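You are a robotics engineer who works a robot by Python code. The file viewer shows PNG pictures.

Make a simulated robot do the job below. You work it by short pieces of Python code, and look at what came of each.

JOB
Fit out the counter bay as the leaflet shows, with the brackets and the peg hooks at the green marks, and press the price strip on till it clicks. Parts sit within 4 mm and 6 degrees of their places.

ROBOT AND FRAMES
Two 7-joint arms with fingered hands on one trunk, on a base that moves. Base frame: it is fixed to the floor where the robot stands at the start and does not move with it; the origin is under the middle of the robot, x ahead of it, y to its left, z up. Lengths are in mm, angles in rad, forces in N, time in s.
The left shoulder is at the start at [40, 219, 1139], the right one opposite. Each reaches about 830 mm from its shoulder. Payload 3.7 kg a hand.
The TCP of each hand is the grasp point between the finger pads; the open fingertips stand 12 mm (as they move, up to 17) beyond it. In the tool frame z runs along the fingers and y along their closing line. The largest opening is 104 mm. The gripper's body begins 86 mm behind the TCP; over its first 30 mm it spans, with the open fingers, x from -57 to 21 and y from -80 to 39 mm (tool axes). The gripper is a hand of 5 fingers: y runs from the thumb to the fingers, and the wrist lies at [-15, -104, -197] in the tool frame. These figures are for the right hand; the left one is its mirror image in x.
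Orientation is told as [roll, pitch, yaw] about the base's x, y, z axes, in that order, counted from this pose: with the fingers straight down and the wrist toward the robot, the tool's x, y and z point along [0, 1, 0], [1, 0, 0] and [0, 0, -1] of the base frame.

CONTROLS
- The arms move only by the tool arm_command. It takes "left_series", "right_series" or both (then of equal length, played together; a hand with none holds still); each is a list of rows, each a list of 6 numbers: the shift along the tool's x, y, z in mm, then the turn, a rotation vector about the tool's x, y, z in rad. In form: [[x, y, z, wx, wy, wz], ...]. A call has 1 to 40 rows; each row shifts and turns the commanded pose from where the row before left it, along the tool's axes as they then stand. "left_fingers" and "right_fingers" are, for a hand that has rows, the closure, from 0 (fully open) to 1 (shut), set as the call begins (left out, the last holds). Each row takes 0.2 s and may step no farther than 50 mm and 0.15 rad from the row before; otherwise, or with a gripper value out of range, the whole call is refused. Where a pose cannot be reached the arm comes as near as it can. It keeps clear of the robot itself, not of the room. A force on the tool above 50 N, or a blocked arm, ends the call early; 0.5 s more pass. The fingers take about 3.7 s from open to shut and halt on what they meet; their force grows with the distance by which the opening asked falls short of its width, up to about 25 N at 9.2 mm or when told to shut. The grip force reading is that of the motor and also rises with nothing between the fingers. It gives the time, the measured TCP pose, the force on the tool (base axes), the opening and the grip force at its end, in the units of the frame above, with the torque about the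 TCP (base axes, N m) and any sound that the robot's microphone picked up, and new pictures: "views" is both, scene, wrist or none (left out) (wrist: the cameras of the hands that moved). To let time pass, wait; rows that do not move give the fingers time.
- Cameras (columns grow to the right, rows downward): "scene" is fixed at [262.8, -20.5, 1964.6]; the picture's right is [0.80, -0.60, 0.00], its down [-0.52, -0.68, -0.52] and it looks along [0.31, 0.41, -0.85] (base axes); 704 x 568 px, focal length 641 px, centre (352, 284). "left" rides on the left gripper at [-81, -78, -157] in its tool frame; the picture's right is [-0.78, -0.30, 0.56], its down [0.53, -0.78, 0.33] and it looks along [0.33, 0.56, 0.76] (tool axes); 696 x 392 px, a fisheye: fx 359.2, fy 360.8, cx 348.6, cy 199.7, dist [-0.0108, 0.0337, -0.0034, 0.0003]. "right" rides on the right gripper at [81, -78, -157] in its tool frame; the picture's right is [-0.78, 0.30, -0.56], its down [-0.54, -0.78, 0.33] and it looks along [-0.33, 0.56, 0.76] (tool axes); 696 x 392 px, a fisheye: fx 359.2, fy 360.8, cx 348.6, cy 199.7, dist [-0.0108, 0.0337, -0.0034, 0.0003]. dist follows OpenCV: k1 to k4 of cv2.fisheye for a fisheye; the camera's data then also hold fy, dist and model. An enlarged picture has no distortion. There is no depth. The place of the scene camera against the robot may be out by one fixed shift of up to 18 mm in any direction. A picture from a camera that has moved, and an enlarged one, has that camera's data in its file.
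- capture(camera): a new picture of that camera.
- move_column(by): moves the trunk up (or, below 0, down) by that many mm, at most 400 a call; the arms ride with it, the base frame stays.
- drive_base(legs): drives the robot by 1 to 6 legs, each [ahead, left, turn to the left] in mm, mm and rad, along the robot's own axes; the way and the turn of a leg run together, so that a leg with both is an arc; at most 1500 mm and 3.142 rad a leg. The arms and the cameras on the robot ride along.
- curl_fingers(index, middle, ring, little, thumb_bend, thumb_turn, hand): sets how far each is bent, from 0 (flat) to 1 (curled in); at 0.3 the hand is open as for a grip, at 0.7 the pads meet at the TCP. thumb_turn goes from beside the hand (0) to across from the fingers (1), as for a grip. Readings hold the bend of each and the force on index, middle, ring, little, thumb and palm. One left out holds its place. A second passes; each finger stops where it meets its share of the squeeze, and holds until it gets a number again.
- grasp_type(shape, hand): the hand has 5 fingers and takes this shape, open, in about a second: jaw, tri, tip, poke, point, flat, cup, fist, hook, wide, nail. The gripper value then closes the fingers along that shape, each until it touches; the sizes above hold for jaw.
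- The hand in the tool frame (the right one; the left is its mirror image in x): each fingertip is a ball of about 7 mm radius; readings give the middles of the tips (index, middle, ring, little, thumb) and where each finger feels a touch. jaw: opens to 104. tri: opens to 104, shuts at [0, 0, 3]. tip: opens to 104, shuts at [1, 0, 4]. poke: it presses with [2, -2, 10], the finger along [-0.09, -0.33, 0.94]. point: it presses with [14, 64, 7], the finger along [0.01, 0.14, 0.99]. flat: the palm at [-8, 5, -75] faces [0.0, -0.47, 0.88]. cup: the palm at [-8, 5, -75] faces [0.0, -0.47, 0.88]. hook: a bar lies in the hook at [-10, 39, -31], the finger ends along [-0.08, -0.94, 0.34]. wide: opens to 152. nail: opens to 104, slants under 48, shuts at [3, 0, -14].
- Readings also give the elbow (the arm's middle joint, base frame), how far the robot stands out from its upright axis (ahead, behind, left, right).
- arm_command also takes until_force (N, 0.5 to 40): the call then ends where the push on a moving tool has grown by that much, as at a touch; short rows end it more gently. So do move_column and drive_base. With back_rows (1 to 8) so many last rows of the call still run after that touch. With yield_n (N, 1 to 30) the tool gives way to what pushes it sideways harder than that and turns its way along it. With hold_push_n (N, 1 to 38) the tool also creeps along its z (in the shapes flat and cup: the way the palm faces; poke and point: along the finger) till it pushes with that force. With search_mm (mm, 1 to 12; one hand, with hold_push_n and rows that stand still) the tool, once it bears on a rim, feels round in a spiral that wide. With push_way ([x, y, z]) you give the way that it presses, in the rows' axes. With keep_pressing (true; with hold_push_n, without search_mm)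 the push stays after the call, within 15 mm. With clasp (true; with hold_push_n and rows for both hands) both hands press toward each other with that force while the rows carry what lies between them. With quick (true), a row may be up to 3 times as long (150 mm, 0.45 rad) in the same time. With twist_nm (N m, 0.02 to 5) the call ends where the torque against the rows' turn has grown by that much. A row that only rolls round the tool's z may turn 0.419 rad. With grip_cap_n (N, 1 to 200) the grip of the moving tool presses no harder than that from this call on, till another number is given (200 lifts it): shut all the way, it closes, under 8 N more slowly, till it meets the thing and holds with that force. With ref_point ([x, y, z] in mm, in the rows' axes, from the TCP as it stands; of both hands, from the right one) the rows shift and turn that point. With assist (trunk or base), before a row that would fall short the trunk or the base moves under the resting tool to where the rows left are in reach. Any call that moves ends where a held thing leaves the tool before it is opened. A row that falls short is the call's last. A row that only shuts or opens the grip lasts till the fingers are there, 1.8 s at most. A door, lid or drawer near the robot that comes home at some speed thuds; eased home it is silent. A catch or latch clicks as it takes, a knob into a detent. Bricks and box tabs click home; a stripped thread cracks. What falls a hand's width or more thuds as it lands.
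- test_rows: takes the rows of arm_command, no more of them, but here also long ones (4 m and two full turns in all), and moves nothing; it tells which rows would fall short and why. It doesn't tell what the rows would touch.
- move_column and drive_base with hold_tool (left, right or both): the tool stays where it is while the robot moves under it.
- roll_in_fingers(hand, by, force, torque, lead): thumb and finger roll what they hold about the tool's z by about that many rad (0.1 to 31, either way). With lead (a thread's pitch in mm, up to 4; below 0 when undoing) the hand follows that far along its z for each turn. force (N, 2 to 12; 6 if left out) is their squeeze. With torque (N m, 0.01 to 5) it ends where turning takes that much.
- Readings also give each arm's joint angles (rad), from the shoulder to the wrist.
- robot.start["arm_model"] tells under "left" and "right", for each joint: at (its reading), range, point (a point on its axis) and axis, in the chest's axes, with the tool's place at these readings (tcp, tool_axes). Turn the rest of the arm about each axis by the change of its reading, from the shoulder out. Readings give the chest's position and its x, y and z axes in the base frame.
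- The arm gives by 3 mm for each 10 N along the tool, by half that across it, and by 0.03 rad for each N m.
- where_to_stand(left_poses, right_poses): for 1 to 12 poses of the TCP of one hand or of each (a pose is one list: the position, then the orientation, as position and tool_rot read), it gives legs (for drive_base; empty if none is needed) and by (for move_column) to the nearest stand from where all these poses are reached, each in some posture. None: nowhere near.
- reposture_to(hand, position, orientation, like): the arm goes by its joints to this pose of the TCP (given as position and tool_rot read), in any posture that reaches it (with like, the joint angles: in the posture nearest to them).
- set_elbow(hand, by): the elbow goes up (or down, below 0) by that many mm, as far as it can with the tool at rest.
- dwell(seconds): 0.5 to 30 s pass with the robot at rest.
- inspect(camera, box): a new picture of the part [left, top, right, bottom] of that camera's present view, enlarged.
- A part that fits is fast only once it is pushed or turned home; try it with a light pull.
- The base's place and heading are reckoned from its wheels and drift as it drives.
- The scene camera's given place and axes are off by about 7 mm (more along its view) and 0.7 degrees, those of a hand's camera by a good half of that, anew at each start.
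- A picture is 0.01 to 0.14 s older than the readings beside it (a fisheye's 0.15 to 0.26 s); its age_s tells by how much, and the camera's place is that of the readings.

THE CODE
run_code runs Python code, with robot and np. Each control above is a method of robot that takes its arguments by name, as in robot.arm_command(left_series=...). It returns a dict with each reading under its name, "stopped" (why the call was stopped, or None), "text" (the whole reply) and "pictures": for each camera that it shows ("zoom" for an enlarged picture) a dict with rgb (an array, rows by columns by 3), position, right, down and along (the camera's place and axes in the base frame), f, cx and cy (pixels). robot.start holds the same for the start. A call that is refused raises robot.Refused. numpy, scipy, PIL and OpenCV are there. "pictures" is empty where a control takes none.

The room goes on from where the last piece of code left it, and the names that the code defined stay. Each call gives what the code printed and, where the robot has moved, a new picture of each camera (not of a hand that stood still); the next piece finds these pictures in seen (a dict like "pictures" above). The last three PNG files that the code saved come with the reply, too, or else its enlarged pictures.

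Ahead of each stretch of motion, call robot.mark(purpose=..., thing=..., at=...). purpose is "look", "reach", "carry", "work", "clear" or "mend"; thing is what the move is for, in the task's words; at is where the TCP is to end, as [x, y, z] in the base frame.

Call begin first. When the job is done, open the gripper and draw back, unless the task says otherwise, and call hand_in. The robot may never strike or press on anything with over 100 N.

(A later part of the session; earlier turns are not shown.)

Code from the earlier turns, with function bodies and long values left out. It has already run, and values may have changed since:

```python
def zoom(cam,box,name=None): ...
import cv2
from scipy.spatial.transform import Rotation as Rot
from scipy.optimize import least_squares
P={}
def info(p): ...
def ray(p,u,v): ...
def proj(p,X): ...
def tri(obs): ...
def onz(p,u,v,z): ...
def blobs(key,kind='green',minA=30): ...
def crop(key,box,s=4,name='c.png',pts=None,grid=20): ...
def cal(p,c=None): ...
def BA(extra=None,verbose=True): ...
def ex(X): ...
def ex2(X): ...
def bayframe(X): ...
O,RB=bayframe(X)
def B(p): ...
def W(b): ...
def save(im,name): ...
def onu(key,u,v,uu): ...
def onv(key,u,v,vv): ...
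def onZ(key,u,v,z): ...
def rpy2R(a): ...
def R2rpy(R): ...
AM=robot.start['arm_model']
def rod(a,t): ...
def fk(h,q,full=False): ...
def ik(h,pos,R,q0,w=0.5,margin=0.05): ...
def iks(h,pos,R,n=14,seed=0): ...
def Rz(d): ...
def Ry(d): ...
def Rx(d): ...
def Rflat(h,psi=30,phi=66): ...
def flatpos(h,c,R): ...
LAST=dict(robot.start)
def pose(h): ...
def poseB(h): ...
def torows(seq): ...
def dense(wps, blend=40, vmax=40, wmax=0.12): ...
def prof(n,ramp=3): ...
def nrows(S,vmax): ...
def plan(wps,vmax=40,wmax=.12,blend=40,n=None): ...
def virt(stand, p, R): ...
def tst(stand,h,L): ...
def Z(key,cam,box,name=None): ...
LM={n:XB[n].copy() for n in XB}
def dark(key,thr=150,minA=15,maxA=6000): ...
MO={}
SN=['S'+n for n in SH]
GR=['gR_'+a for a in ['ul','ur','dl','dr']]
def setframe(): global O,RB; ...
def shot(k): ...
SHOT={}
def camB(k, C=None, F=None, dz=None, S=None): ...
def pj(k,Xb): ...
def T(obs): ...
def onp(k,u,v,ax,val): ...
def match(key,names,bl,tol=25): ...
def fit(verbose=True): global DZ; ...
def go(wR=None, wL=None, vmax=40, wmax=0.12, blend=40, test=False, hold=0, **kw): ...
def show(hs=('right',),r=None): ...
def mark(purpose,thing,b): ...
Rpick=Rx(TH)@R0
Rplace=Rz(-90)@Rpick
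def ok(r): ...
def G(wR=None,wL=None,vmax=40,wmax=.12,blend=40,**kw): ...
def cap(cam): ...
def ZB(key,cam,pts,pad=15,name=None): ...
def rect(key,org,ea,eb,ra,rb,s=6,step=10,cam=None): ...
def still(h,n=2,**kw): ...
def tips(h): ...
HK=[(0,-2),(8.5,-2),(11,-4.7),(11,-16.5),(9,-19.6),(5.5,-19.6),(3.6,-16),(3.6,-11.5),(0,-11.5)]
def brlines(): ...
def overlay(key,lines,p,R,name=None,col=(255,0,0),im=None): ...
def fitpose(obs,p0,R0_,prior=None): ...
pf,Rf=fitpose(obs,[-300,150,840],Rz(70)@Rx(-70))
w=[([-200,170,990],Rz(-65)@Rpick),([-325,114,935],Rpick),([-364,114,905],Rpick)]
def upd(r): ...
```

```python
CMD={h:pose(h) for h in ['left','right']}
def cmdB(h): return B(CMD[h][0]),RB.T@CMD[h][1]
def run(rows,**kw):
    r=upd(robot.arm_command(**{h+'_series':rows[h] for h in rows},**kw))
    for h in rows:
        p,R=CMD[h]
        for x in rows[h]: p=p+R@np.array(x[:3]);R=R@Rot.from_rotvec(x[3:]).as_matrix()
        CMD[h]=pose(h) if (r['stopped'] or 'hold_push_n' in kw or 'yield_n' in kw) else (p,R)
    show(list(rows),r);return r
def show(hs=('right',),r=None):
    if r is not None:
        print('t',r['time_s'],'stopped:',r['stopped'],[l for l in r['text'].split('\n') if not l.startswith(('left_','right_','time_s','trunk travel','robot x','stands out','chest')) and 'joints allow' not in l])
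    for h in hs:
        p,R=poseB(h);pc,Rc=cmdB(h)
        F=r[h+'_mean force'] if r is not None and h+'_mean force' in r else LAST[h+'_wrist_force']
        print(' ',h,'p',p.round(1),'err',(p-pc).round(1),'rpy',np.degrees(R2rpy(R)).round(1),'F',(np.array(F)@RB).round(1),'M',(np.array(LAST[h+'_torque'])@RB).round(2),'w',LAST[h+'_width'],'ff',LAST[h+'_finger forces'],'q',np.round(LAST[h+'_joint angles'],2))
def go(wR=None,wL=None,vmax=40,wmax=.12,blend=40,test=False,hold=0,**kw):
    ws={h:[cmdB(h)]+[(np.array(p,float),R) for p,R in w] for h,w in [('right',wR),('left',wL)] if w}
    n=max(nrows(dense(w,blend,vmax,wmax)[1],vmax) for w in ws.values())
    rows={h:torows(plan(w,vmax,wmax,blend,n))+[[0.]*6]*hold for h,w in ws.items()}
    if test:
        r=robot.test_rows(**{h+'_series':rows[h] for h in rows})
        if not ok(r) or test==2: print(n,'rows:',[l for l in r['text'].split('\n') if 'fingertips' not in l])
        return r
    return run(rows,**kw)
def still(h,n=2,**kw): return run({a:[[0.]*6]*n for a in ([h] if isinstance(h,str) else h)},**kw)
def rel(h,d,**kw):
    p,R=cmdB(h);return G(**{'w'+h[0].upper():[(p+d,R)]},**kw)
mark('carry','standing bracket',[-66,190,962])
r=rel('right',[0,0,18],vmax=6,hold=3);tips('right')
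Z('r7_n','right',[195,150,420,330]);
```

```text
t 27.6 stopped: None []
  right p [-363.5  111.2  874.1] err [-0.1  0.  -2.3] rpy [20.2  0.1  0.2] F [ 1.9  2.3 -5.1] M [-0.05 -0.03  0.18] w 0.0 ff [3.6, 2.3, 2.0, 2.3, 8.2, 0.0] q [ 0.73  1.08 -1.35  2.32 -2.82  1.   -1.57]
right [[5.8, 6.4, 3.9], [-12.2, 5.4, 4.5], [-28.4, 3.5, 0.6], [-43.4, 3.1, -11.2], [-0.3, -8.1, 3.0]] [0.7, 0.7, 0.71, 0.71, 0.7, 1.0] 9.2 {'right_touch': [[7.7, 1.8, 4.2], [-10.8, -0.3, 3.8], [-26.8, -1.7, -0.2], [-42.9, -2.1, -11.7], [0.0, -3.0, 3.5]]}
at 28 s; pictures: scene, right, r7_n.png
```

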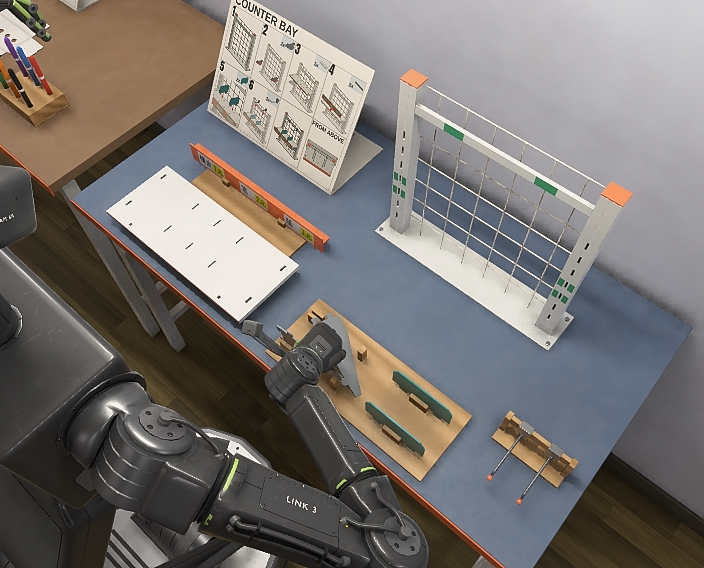

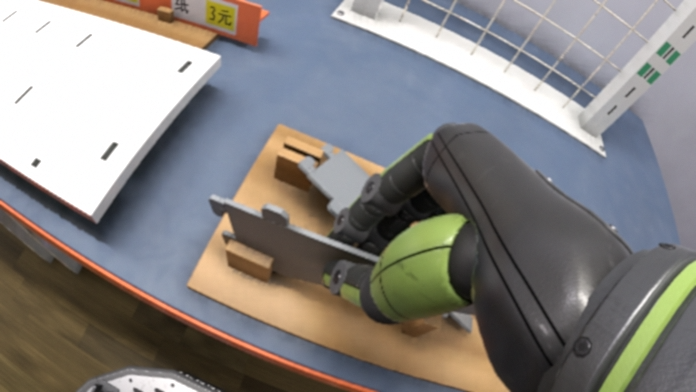

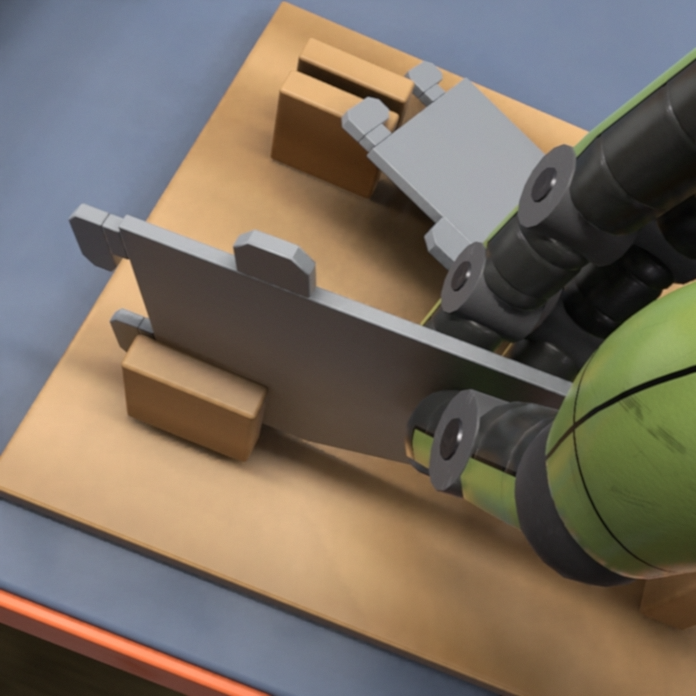

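```python
mark('mend','standing bracket',[-364,111,858])
r=rel('right',[0,0,-18],vmax=8,hold=2);tips('right')
r=upd(robot.curl_fingers(hand='right',ring=0.6,little=0.6));show(['right'],r);tips('right')
Z('r8_n','right',[195,150,420,330]);
```

```text
t 28.9 stopped: None []
  right p [-364.   109.9  860.5] err [-0.5 -1.2  2.1] rpy [20.2  0.   0.1] F [ 1.9 -2.6  4. ] M [0.13 0.03 0.08] w 0.0 ff [5.7, 2.2, 1.9, 2.1, 9.6, 0.0] q [ 0.7   1.07 -1.36  2.29 -2.86  0.96 -1.56]
right [[5.8, 6.4, 3.9], [-10.7, 5.3, 5.1], [-28.3, 5.5, 0.9], [-43.4, 3.1, -11.2], [-0.3, -8.1, 3.0]] [0.7, 0.7, 0.71, 0.71, 0.7, 1.0] 10.6 {'right_touch': [[6.4, 1.3, 4.5], [-10.8, 0.5, 4.8], [-28.0, -0.9, -0.7], [-43.2, -1.8, -11.3], [-1.0, -3.1, 3.4]]}
t 29.8 stopped: None []
  right p [-365.3  111.5  859.8] err [-1.9  0.4  1.4] rpy [20.2  0.2 -0.1] F [ 1.1 -1.8  3.4] M [ 0.02  0.01 -0.02] w 0.1 ff [5.2, 3.6, 0.1, 0.0, 8.2, 0.0] q [ 0.7   1.07 -1.36  2.29 -2.87  0.96 -1.55]
right [[5.8, 7.2, 4.7], [-10.7, 5.3, 5.1], [-27.4, 10.8, 0.1], [-45.1, 11.0, -10.5], [-0.1, -6.8, 3.2]] [0.7, 0.7, 0.67, 0.66, 0.7, 1.0] 8.2 {'right_touch': [[5.8, 2.0, 3.7], [-11.5, 1.6, 5.4], None, None, [-0.7, -0.9, 2.7]]}
at 30 s; pictures: scene, right, r8_n.png
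```

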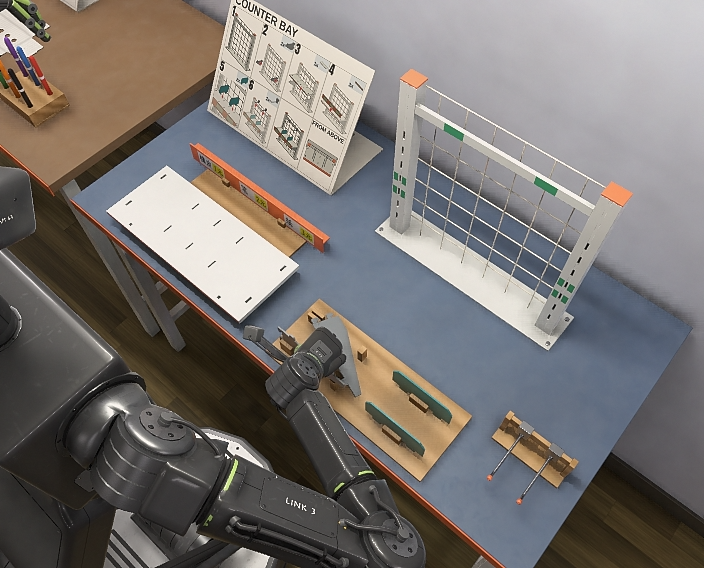

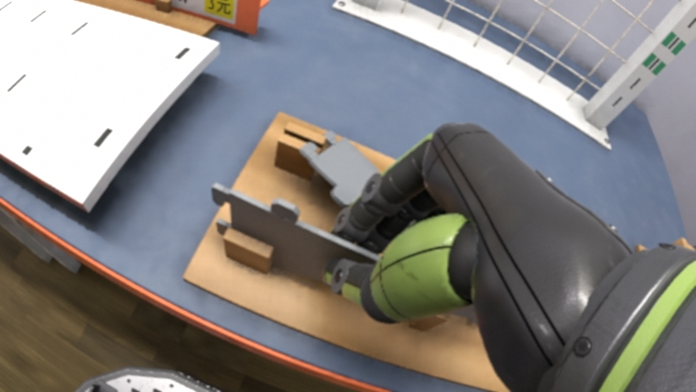

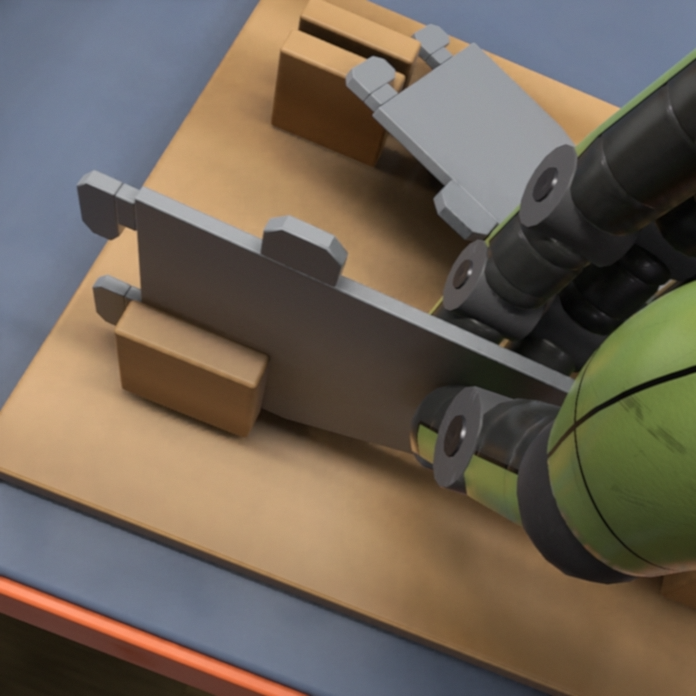

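```python
mark('carry','standing bracket',[-66,190,962])
r=rel('right',[0,0,20],vmax=6,hold=2);tips('right')
Z('r9_n','right',[195,150,420,330]);
```

```text
t 31.5 stopped: None []
  right p [-363.7  111.7  877.5] err [-0.3  0.6 -0.9] rpy [20.1  0.2 -0.1] F [-0.2  0.2 -1.8] M [0.03 0.03 0.01] w 0.5 ff [4.3, 3.9, 0.0, 0.1, 7.6, 0.1] q [ 0.74  1.08 -1.35  2.33 -2.81  1.   -1.57]
right [[5.8, 7.2, 4.7], [-11.8, 7.9, 6.1], [-28.1, 12.0, -0.1], [-44.6, 12.2, -9.9], [-0.1, -6.8, 3.2]] [0.69, 0.69, 0.66, 0.66, 0.7, 1.0] 7.5 {'right_touch': [[6.4, 2.0, 4.1], [-11.7, 0.7, 4.7], None, None, [-1.3, -0.6, 2.5]]}
at 32 s; pictures: scene, right, r9_n.png
```

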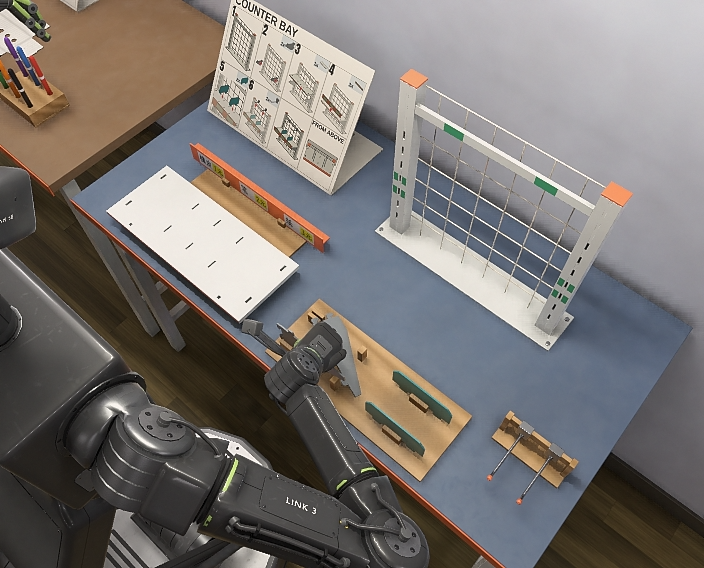

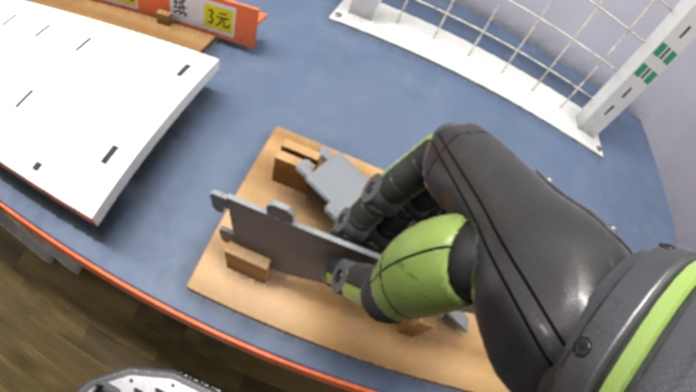

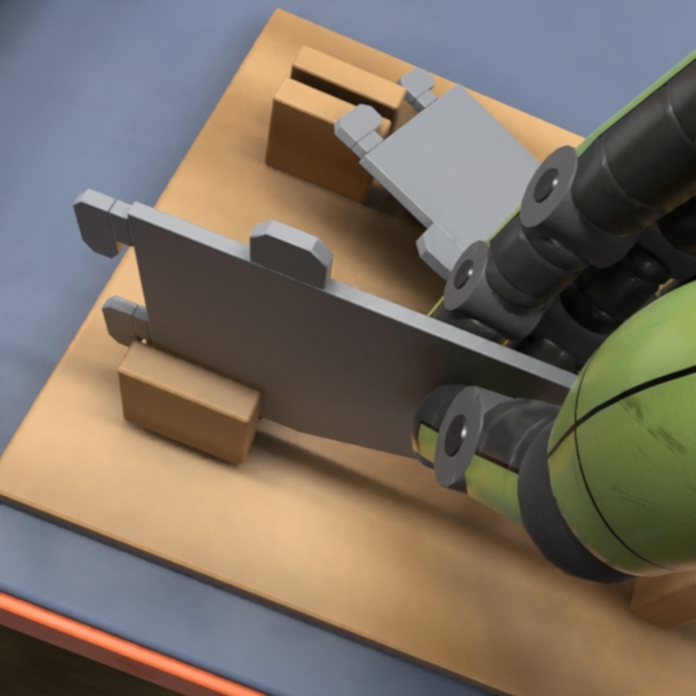

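```python
OUT=np.array([(0,0),(-23,0),(-23,8.3),(-26,11.3),(-34,11.3),(-37,8.3),(-37,0),(-123,0),(-123,8.3),(-126,11.3),(-134,11.3),(-137,8.3),(-137,0),(-165,0),(-165,-15),(-33,-70),(0,-70)]+[(a,c-40) for a,c in HK[::-1]]+HK[::-1],float)
def prism_samples(out,th,camloc,step=1.5,keep=None):
    # visible edges of a flat part with outline out (a,c), thickness th; camloc in the part's frame
    sb=np.sign(camloc[1]);S=[];n=len(out)
    area=sum(out[i,0]*out[(i+1)%n,1]-out[(i+1)%n,0]*out[i,1] for i in range(n))
    for i in range(n):
        A,Bq=out[i],out[(i+1)%n];d=Bq-A;L=np.linalg.norm(d);d=d/L;nr=np.array([d[1],-d[0]])*np.sign(area)
        m=max(1,int(L/step))
        for t in (np.arange(m)+.5)/m:
            q=A+t*L*d
            if keep and not keep(q): continue
            S.append([q[0],sb*th/2,q[1],d[0],0,d[1]])
            w=camloc-np.array([q[0],0,q[1]]);w/=np.linalg.norm(w)
            if nr@w[[0,2]]>0.2: S.append([q[0],-sb*th/2,q[1],d[0],0,d[1]])
    return np.array(S)
def edgefit(keys,p,R,samp,rngs=(10,6,4,3,2.5),prior=None,thr=2.0,quiet=False):
    cs={k:camB(k) for k in keys};ims={k:cv2.GaussianBlur(P[k]['rgb'].astype('f4'),(0,0),1.0) for k in keys}
    p=np.array(p,float)
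    for rg in rngs:
        D=[]
        for k in keys:
            S=samp(k,(cs[k]['position']-p)@R);X3=S[:,:3]@R.T+p
            uv=proj(cs[k],X3);tg=proj(cs[k],X3+.2*S[:,3:]@R.T)-uv;tg/=np.linalg.norm(tg,axis=1)[:,None];nn=np.c_[-tg[:,1],tg[:,0]]
            ts=np.arange(-rg-1,rg+1.01,.25);Q=uv[:,None]+ts[None,:,None]*nn[:,None]-.5
            V=cv2.remap(ims[k],Q[...,0].astype('f4'),Q[...,1].astype('f4'),cv2.INTER_CUBIC,borderMode=cv2.BORDER_REPLICATE)
            g=np.linalg.norm(V[:,8:]-V[:,:-8],axis=2)/2/1.73;t2=ts[4:-4]
            pk=np.zeros_like(g,bool);pk[:,1:-1]=(g[:,1:-1]>=g[:,:-2])&(g[:,1:-1]>g[:,2:])&(g[:,1:-1]>thr)
            sc=np.where(pk,np.sqrt(g)*np.exp(-.5*(t2/(rg*.7))**2),0);j=sc.argmax(1)
            H,Wd=ims[k].shape[:2]
            good=(sc.max(1)>0)&(uv[:,0]>4)&(uv[:,1]>4)&(uv[:,0]<Wd-4)&(uv[:,1]<H-4)
            D.append((k,S[good,:3],uv[good]+t2[j[good],None]*nn[good],nn[good]))
        def f(x):
            R2=Rot.from_rotvec(x[3:]).as_matrix()@R
            r=[((proj(cs[k],M@R2.T+x[:3])-q)*nn).sum(1) for k,M,q,nn in D]
            if prior: r.append(np.array(prior(x[:3],R2)))
            return np.concatenate(r)
        s=least_squares(f,np.r_[p,0,0,0],loss='cauchy',f_scale=max(.8,rg/4),x_scale=[1,1,1,.01,.01,.01])
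        p=s.x[:3];R=Rot.from_rotvec(s.x[3:]).as_matrix()@R
    if not quiet:
        sd=np.sqrt(np.diag(np.linalg.pinv(s.jac.T@s.jac)))
        print(' n',[len(d[1]) for d in D],'med',np.median(abs(s.fun)).round(2),'p',p.round(2),'rpy',Rot.from_matrix(R).as_euler('xyz',degrees=True).round(2),'sd',sd[:3].round(2),np.degrees(sd[3:]).round(2))
    return p,R
def brs(k,c): return prism_samples(OUT,3,c,keep=(lambda q:q[0]>-50) if P[k]['cam']=='right' else None)
def toolB(k,h='right'):
    p,R=P[k]['poses'][h];return B(p),RB.T@R
def inhand(k,p,R,h='right'):
    tp,tR=toolB(k,h);return (p-tp)@tR,tR.T@R
def fromhand(g,tp,tR): return tp+tR@g[0],tR@g[1]
obs=[('r9_n',(0,1.5,0),129,216),('r9_n',(-23,1.5,0),250,256),('r9_n',(-37,1.5,0),326,288),('r9_n',(-26,1.5,11.3),265,234),('r9_n',(5.5,1.5,-19.6),107,256),('r9_n',(3.6,1.5,-42),133,317),('r9_n',(-33,1.5,-70),298,432),('r9_n',(11,1.5,-4.7),73,206)]
pb,Rb=fitpose(obs,[-364,177,895],Rz(90))
pb,Rb=edgefit(['r9_n'],pb,Rb,brs,rngs=(5,3,2.5));gb=inhand('r9_n',pb,Rb)
overlay('r9_n',brlines(),pb,Rb,'a.png')
for k in ['r8_n','r6_n','r5_f']: edgefit([k],[-364.2,177.5,880],Rz(90),brs)
```

```text
res [-3.  -3.1 -0.   3.9 -0.   0.7  1.  -2.9  4.4  3.2  1.   0.4 -2.  -1.6 -1.4 -0.5] sd [0.31 0.15 0.63] [0.16 0.19 0.24]
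 n [179] med 0.27 p [-363.83  180.35  893.3 ] rpy [ 0.9   4.57 88.52] sd [0.23 0.11 0.47] [0.1  0.09 0.08]
 n [172] med 0.25 p [-365.32  178.09  881.52] rpy [ 0.06 -0.05 87.94] sd [0.23 0.11 0.45] [0.1  0.09 0.08]
 n [172] med 0.26 p [-366.28  177.39  881.36] rpy [-0.62 -0.04 88.68] sd [0.21 0.11 0.43] [0.09 0.08 0.08]
 n [170] med 0.42 p [-363.85  177.52  880.37] rpy [-0.14  0.05 88.91] sd [0.17 0.07 0.43] [0.08 0.06 0.06]
at 32 s; pictures: a.png
```

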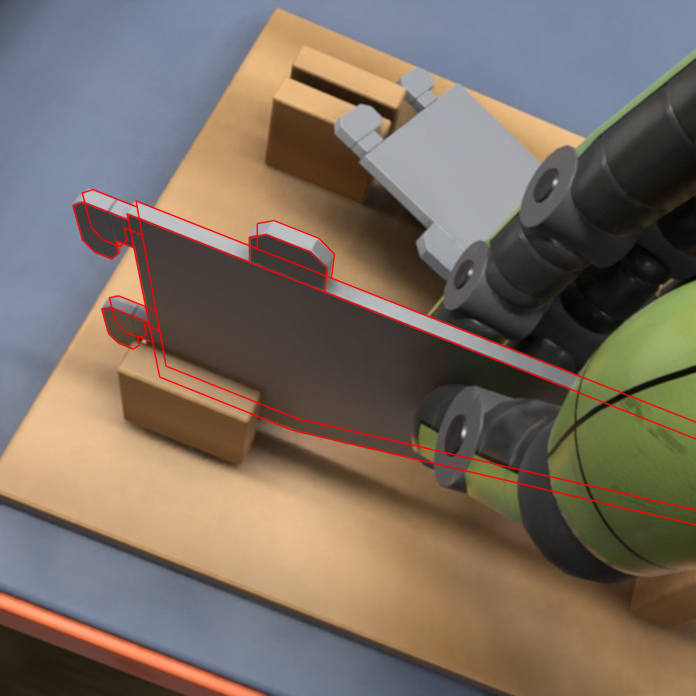

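```python
HK=[(0,-2),(9.3,-2),(10.9,-5),(10.9,-16.6),(9.3,-19.6),(5.4,-19.6),(3.6,-16.5),(3.6,-11.6),(0,-11.6)]
BR=[(0,0),(-165,0),(-165,-15),(-35,-70),(0,-70)]
OUT=np.array([(0,0),(-23,0),(-23,8.1),(-26,11.1),(-34,11.1),(-37,8.1),(-37,0),(-123,0),(-123,8.1),(-126,11.1),(-134,11.1),(-137,8.1),(-137,0),(-165,0),(-165,-15),(-35,-70),(0,-70)]+[(a,c-40) for a,c in HK[::-1]]+HK[::-1],float)
edgefit(['r5_f'],[-364.2,177.5,880],Rz(90),brs);edgefit(['r2_b'],[-284.4,177.5,880],Rz(90),brs)
r=rel('right',[0,0,22],vmax=6,hold=2);tips('right')
Z('r10_n','right',[195,160,350,300],'-')
pb,Rb=edgefit(['r10_n'],*fromhand(gb,*poseB('right')),brs,rngs=(25,15,10,6,4,3,2.5));overlay('r10_n',brlines(),pb,Rb,'a.png');
```

```text
n [175] med 0.46 p [-363.74  177.56  880.06] rpy [-0.16 -0.04 89.1 ] sd [0.21 0.07 0.53] [0.1  0.06 0.06]
 n [170] med 0.48 p [-284.14  178.01  879.3 ] rpy [ 0.14 -0.19 90.09] sd [0.17 0.07 0.44] [0.07 0.05 0.04]
t 33.2 stopped: None []
  right p [-364.6  111.9  900.1] err [-1.2  0.7 -0.3] rpy [20.2  0.2 -0.1] F [ 0.5 -0.  -1.4] M [-0.03 -0.    0.01] w 0.5 ff [4.5, 3.4, 0.0, 0.0, 7.6, 0.1] q [ 0.78  1.1  -1.32  2.38 -2.74  1.05 -1.58]
right [[5.8, 7.2, 4.7], [-11.8, 7.9, 6.1], [-28.1, 12.0, -0.1], [-44.6, 12.2, -9.9], [-0.7, -7.3, 2.5]] [0.69, 0.69, 0.66, 0.66, 0.7, 1.0] 7.5 {'right_touch': [[5.9, 2.7, 3.2], [-10.9, 1.7, 4.5], None, None, [-1.3, -1.5, 2.9]]}
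 n [100] med 0.5 p [-364.57  180.16  916.8 ] rpy [ 6.28  2.86 88.63] sd [0.24 0.12 0.5 ] [0.08 0.12 0.11]
at 33 s; pictures: scene, right, a.png
```

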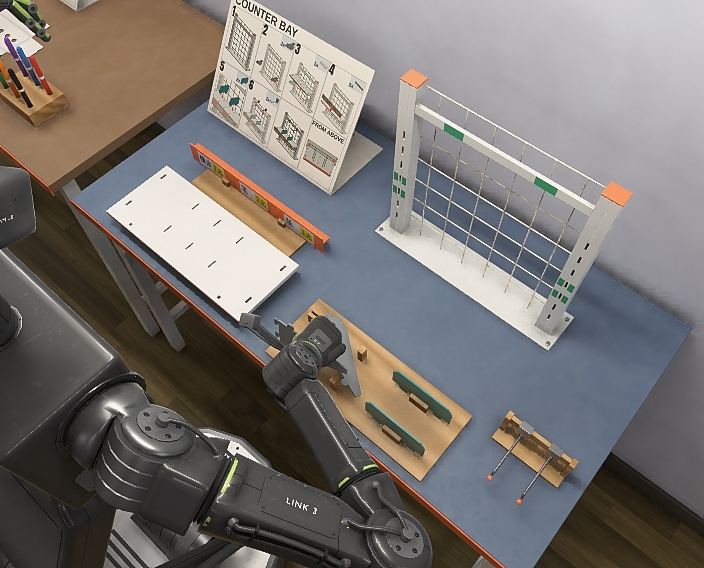

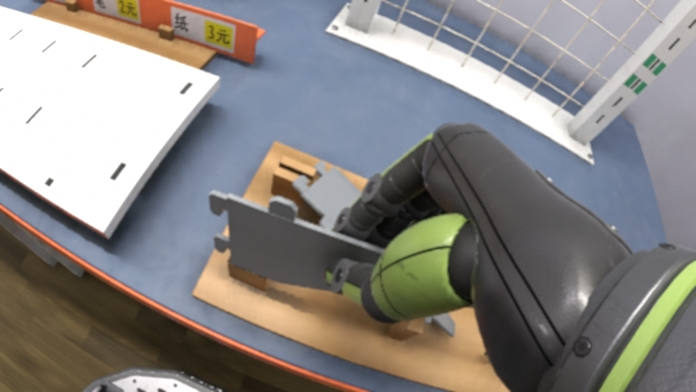

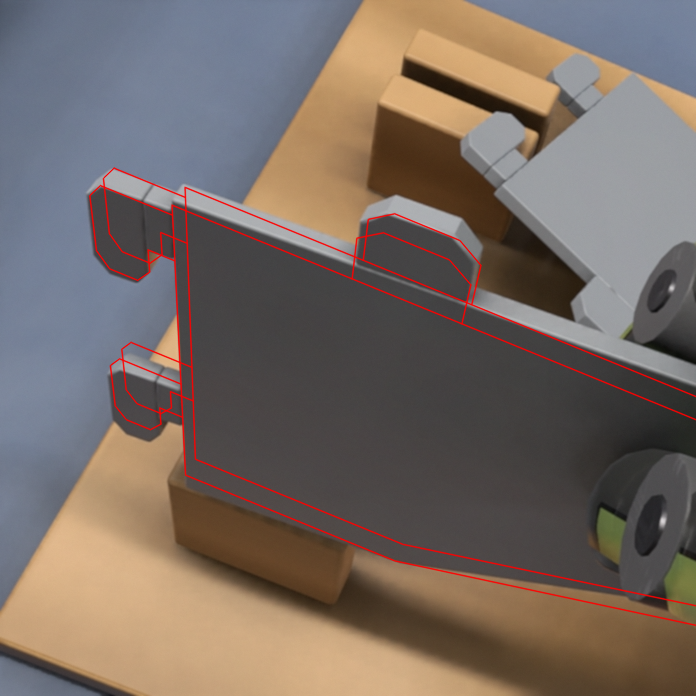

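```python
k='r10_n'
obs=[(k,(0,1.5,0),171,202),(k,(-23,1.5,0),357,266),(k,(-37,1.5,0),466,311),(k,(-26,1.5,11.1),384,213),(k,(5.4,1.5,-19.6),137,282),(k,(3.6,1.5,-42),157,382),(k,(5.4,1.5,-59.6),150,441),(k,(0,1.5,-70),187,487),(k,(10.9,1.5,-5),88,195)]
pb,Rb=fitpose(obs,[-364,177,915],Rz(90));pb,Rb=edgefit([k],pb,Rb,brs,rngs=(5,3,2.5));gb=inhand(k,pb,Rb)
r=upd(robot.dwell(seconds=1.0));show(['right'],r);tips('right')
def measure_br(key,extra=(),rngs=(8,5,3,2.5),box=[195,160,350,300]):
    global gb,pb,Rb
    Z(key,'right',box,'-')
    pb,Rb=edgefit([key]+list(extra),*fromhand(gb,*poseB('right')),brs,rngs=rngs);gb=inhand(key,pb,Rb);overlay(key,brlines(),pb,Rb,'a.png')
measure_br('r11_n')
```

```text
res [ 0.3 -2.2 -2.3  0.9  0.3 -3.3  1.6  4.  -0.2  0.1  0.2 -0.6  0.7  0.3 -0.2  0.9 -0.4 -0.1] sd [0.24 0.11 0.5 ] [0.1  0.14 0.22]
 n [203] med 0.27 p [-364.05  180.56  916.6 ] rpy [ 8.46  3.69 91.41] sd [0.17 0.09 0.33] [0.06 0.07 0.06]
t 34.2 stopped: None []
  right p [-364.6  111.9  900. ] err [-1.2  0.7 -0.4] rpy [20.2  0.2 -0.1] F [-0.2 -0.  -1.7] M [-0.04  0.01 -0.02] w 0.4 ff [4.5, 3.2, 0.0, 0.0, 7.6, 0.0] q [ 0.78  1.1  -1.32  2.38 -2.74  1.05 -1.58]
right [[5.8, 7.2, 4.7], [-11.8, 7.9, 6.1], [-28.1, 12.0, -0.1], [-44.6, 12.2, -9.9], [-0.7, -7.3, 2.5]] [0.69, 0.69, 0.66, 0.66, 0.7, 1.0] 7.9 {'right_touch': [[6.0, 1.7, 3.3], [-11.3, 1.7, 4.6], None, None, [-0.8, -1.1, 2.7]]}
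 n [205] med 0.27 p [-364.15  180.59  916.38] rpy [ 8.73  3.65 91.66] sd [0.18 0.08 0.35] [0.06 0.08 0.05]
at 34 s; pictures: scene, a.png
```

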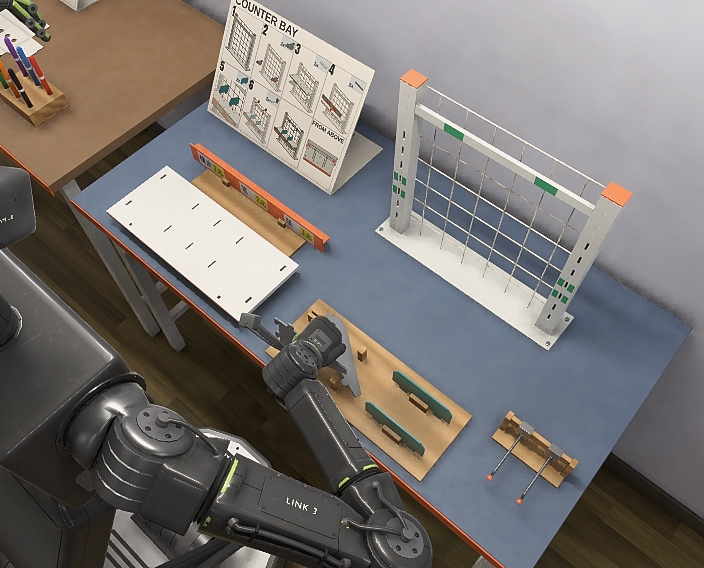

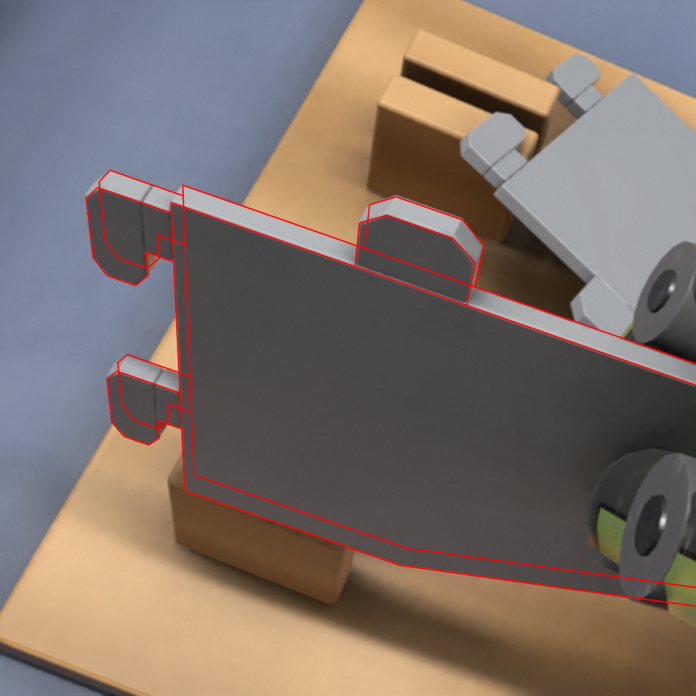

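```python
def handfor(g,p,R):
    tR=R@g[1].T;return np.array(p,float)-tR@g[0],tR
I3=np.eye(3)
p,R=cmdB('right')
def brpath(vv):
    e=handfor(gb,[-30,vv,994.3],I3)
    Rm=Rz(90)@e[1]
    return [(p+[15,0,22],R),([-300,112,955],Rz(-12)@Rm),([-190,(vv*.85+112*.15),985],Rz(-72)@Rm),e]
for vv in [190,-190]:
    w=brpath(vv)+[handfor(gb,[1,vv,994.3],I3),handfor(gb,[1,vv,982],I3)]
    print(w[-1][0],np.degrees(R2rpy(w[-1][1])));go(w,vmax=28,wmax=.08,test=2)
    pc=(W(w[-1][0])-LAST['chest position'])@np.array(LAST['chest axes']).T;Rc=np.array(LAST['chest axes'])@RB@w[-1][1]
    print(np.linalg.norm(pc+Rc@[-15,-104,-197]-AM['right']['point'][1]),ik('right',pc,Rc,[1.525,-0.049,-1.73,0.922,-2.133,1.787,-0.51]))
```

```text
[-66.47  189.277 961.153] [ 24.093  -8.378 -91.802]
26 rows: ['right hand would fall short: row 25 (row 25: joint 2 at its end (1 is at the shoulder); short by 5.0 mm and 0.0 rad; the last pose is in reach with the trunk moved by -50.0 mm; with assist the robot looks for a place from which the rows are in reach)']
618.9290519530534 (array([ 1.373, -0.351, -1.573,  0.285, -2.543,  1.638, -0.744]), np.float64(7.82711151822148))
[ -66.47  -190.723  961.153] [ 24.093  -8.378 -91.802]
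26 rows: ['every row is in reach']
554.0539418929624 (array([ 1.523,  0.622, -1.892,  1.005, -2.33 ,  1.343, -0.799]), np.float64(0.00105285434790279))
at 34 s; pictures: scene
```

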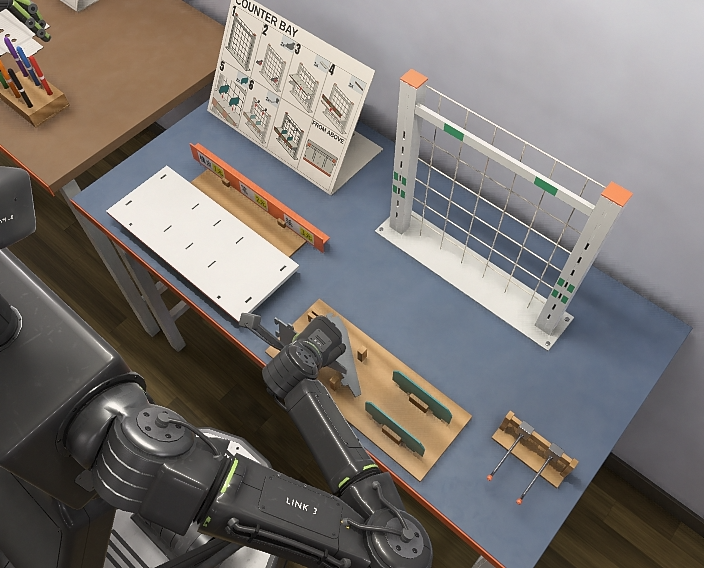

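```python
mark('carry','bracket to the right upright',handfor(gb,[0,-190,984],I3)[0])
r=G(brpath(-190),vmax=28,wmax=.08,hold=2);tips('right')
measure_br('r12_n',rngs=(15,10,6,4,3,2.5),box=[170,150,350,300])
ZB('r12_g','right',[LM[n] for n in GR]+[[-45,-190,1000],[-45,-190,925]],22);match('r12_g',GR,blobs('r12_g'),50)
ZB('s12','scene',[LM[n] for n in GR]+[[-200,-190,1000]],15);
```

```text
t 39.7 stopped: None []
  right p [ -98.  -191.8  971.8] err [-0.5 -1.1 -1.6] rpy [ 23.9  -8.1 -91.8] F [ 0.2 -0.1 -1.7] M [ 0.02 -0.    0.01] w 0.4 ff [4.4, 3.3, 0.0, 0.0, 7.7, 0.0] q [ 1.27  0.76 -1.36  1.24 -2.65  1.56 -0.92]
right [[5.8, 7.2, 4.7], [-11.8, 7.9, 6.1], [-28.1, 12.0, -0.1], [-44.6, 12.2, -9.9], [-1.0, -5.8, 1.9]] [0.69, 0.69, 0.66, 0.66, 0.7, 1.0] 7.7 {'right_touch': [[6.3, 2.3, 3.6], [-10.9, 1.3, 3.9], None, None, [-1.5, -1.1, 3.9]]}
 n [202] med 0.26 p [ -30.69 -191.36  990.35] rpy [ 1.32 -0.07  0.49] sd [0.11 0.22 0.31] [0.08 0.06 0.07]
r12_g gR_ul [-12.6  -3.6] 10232; r12_g gR_ur [-11.1  -3.9] 8127; r12_g gR_dl [-10.5  -2.1] 6291; r12_g gR_dr [-9.5 -2.4] 5151;
at 40 s; pictures: scene, right, a.png, r12_g.png, s12.png
```

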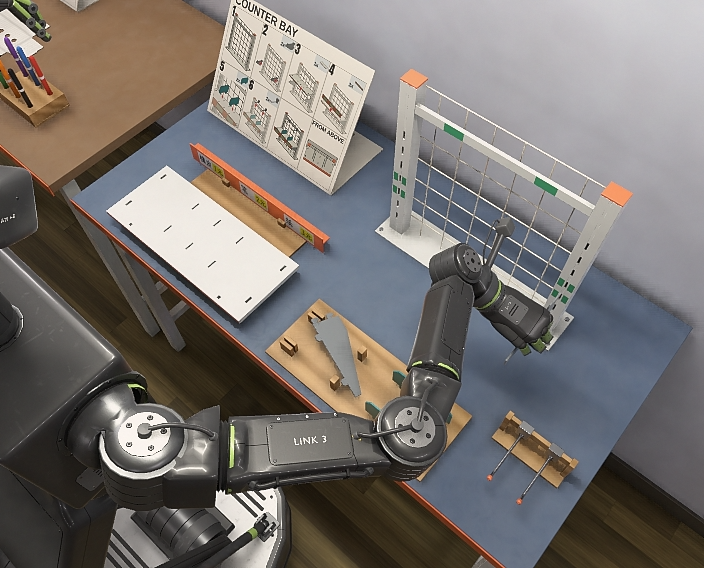

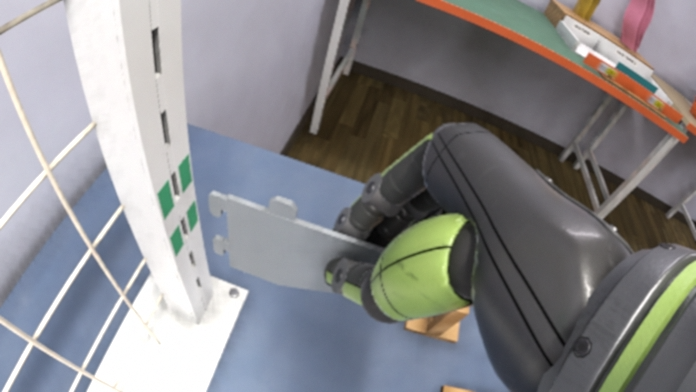

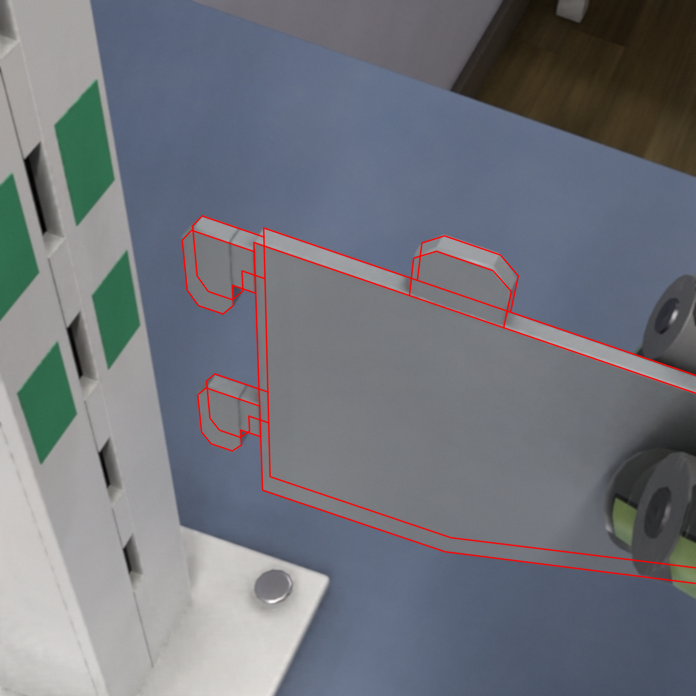

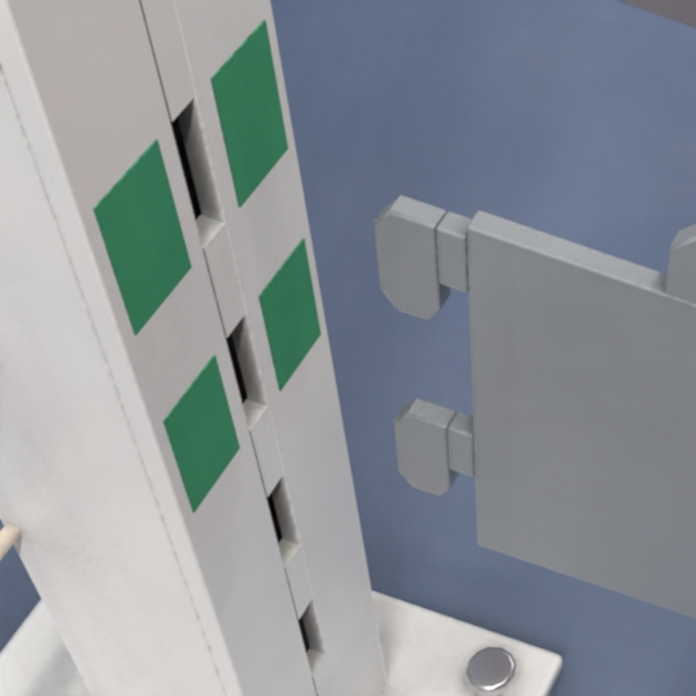

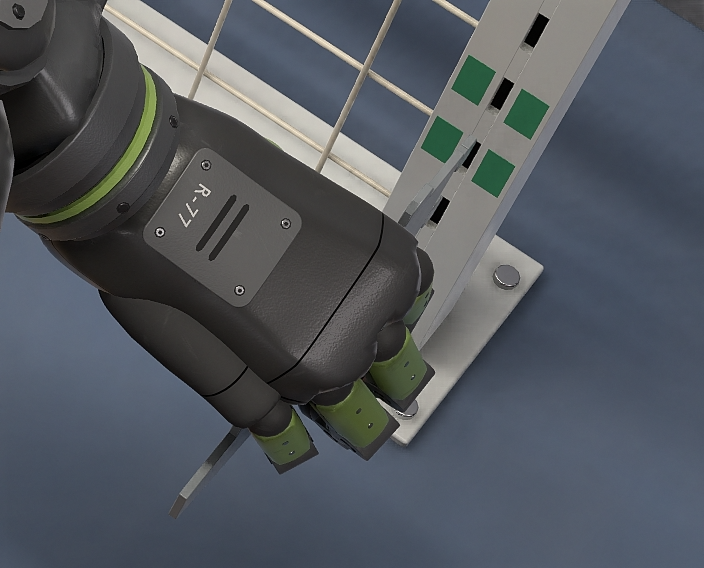

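```python
def polysamp(polys,step=1.5,closed=True):
    S=[]
    for po in polys:
        po=np.array(po,float)
        for i in range(len(po)-(0 if closed else 1)):
            A,Bq=po[i],po[(i+1)%len(po)];L=np.linalg.norm(Bq-A);m=max(2,int(L/step))
            for t in (np.arange(m)+.5)/m: S.append(np.r_[A+t*(Bq-A),(Bq-A)/L])
    return np.array(S)
def greens(vv): return [[(0,vv+s*4.95,z-11),(0,vv+s*15.5,z-11),(0,vv+s*15.5,z+11),(0,vv+s*4.95,z+11)] for s in (-1,1) for z in (983.5,943.5)]
def circle(c,r,n=16): return [(c[0]+r*np.cos(t),c[1]+r*np.sin(t),c[2]) for t in np.arange(n)*2*np.pi/n]
def localize(keys,polys,rngs=(30,20,12,6,3,2.5),quiet=False):
    # correct this shot's camera so that the fixed outlines fall on the picture
    S=polysamp(polys);c0=camB(keys[0]);c=c0['position'].copy();S[:,:3]-=c
    p,R=edgefit(keys,c,I3,lambda k,_:S,rngs=rngs,prior=lambda p,R:np.r_[Rot.from_matrix(R).as_rotvec()/.0006,(p-c)/2],thr=4,quiet=True)
    Rc=np.stack([c0['right'],c0['down'],c0['along']],1);d=R.T@(c-p)
    s=shot(keys[0]);SHOT[s]=SHOT.get(s,np.zeros(6))+np.r_[Rc.T@d,Rc.T@Rot.from_matrix(R.T).as_rotvec()]
    if not quiet: print(' shot shift (bay)',(Rc@SHOT[s][:3]).round(2),'turn mrad',(1000*Rc@SHOT[s][3:]).round(1))
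def closed(polys): return [np.array(list(p)+[p[0]],float) for p in polys]
localize(['r12_g'],greens(-190))
localize(['s12'],greens(-190),rngs=(4,3,2.5))
def brs(k,c): return prism_samples(OUT,3,c,keep=(lambda q:q[0]>-50) if P[k]['cam']=='right' else (lambda q:(q[0]>-35 and q[1]>-6) or (q[0]<-125 and q[1]>-3)))
pb,Rb=edgefit(['r12_g','r12_n'],pb,Rb,brs,rngs=(20,12,8,5,3,2.5))
pb2,Rb2=edgefit(['r12_g','r12_n','s12'],pb,Rb,brs,rngs=(5,3,2.5))
overlay('r12_g',brlines(),pb2,Rb2,'a.png',im=overlay('r12_g',closed(greens(-190)),np.zeros(3),I3));overlay('s12',brlines(),pb2,Rb2,'b.png');
```

```text
shot shift (bay) [-0.45 -0.77 -0.5 ] turn mrad [ 0.   1.1 -0.1]
 shot shift (bay) [ 0.43  0.04 -0.59] turn mrad [-0.1 -0.1 -0. ]
 n [150, 202] med 0.26 p [ -31.32 -192.1   989.81] rpy [ 1.32 -0.    0.53] sd [0.08 0.16 0.23] [0.06 0.04 0.06]
 n [150, 201, 102] med 0.45 p [ -31.49 -191.69  990.42] rpy [1.18 0.03 0.31] sd [0.04 0.05 0.08] [0.03 0.04 0.03]
at 40 s; pictures: a.png, b.png
```

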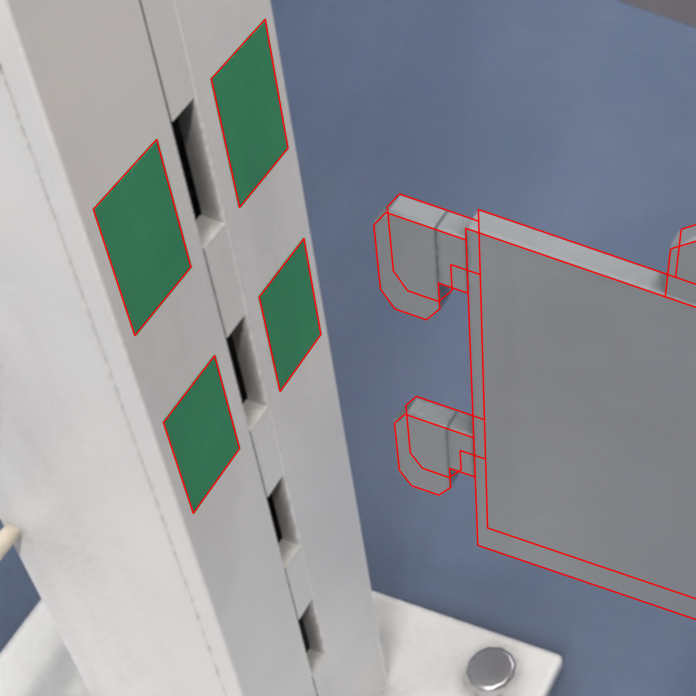

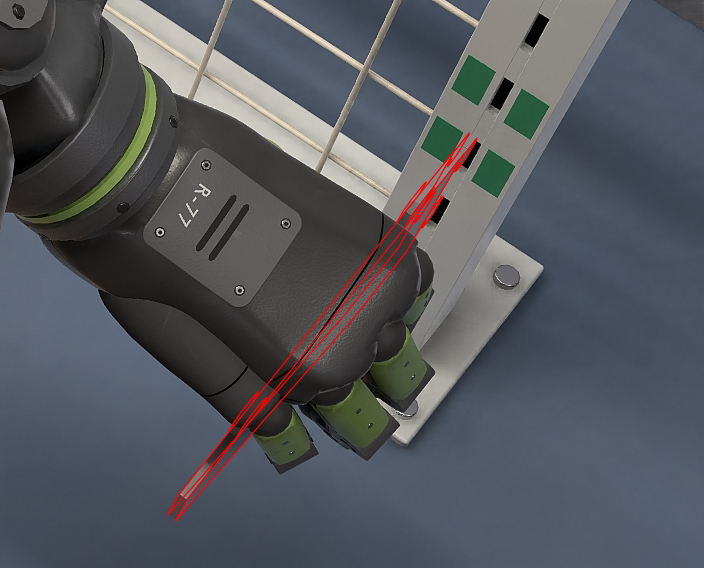

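```python
pb,Rb=pb2,Rb2;gb=inhand('r12_g',pb,Rb)
def corr(h,p,R,pt,Rt):
    # commanded hand pose that takes the part from (p,R) to (pt,Rt)
    pc,Rc=cmdB(h);D=Rt@R.T;return np.array(pt,float)+D@(pc-p),D@Rc
def meas_br(tag,vv,scene=True,rngs=(14,8,5,3,2.5),init=None):
    global pb,Rb,gb
    p,R=init or fromhand(gb,*poseB('right'));g=np.concatenate(greens(vv))
    ZB(tag+'g','right',list(g)+[p+R@[-20,0,0],p+R@[-20,0,-70]],10,'-');ZB(tag+'n','right',[p+R@q for q in [[11,0,0],[-55,0,11],[-55,0,-65],[11,0,-70]]],10,'-')
    localize([tag+'g'],greens(vv));keys=[tag+'g',tag+'n']
    pb,Rb=edgefit(keys,p,R,brs,rngs=rngs);gb=inhand(tag+'g',pb,Rb)
    ims=[]
    if scene:
        ZB(tag+'s','scene',list(g)+[[-190,vv,1000]],12,'-')
        pb,Rb=edgefit(keys+[tag+'s'],pb,Rb,brs,rngs=(4,3,2.5));gb=inhand(tag+'g',pb,Rb)
        ims=[np.pad(P[tag+'s']['rgb'],((0,128),(0,0),(0,0)))]
    save(np.hstack([overlay(tag+'g',brlines(),pb,Rb,im=overlay(tag+'g',closed(greens(vv)),np.zeros(3),I3))]+ims),'a.png')
r=G([corr('right',pb,Rb,[-14.5,-190,994.6],I3)],vmax=8,hold=2)
meas_br('m13',-190)
```

```text
t 41.0 stopped: None []
  right p [ -81.9 -188.   975.8] err [-1.4  1.  -1.8] rpy [ 24.2  -9.2 -92.3] F [ 0.3 -0.2 -1.7] M [ 0.01  0.01 -0.03] w 0.4 ff [4.4, 3.3, 0.1, 0.0, 7.6, 0.1] q [ 1.34  0.7  -1.45  1.14 -2.62  1.54 -0.92]
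 shot shift (bay) [ 0.86 -1.29 -1.47] turn mrad [-0.1  0.8  0.1]
 n [163, 201] med 0.28 p [ -14.35 -189.25  993.76] rpy [0.49 0.02 0.31] sd [0.06 0.13 0.18] [0.05 0.03 0.05]
 n [167, 204, 70] med 0.43 p [ -14.17 -189.7   993.14] rpy [0.64 0.   0.39] sd [0.04 0.07 0.09] [0.03 0.04 0.04]
at 41 s; pictures: scene, right, a.png
```

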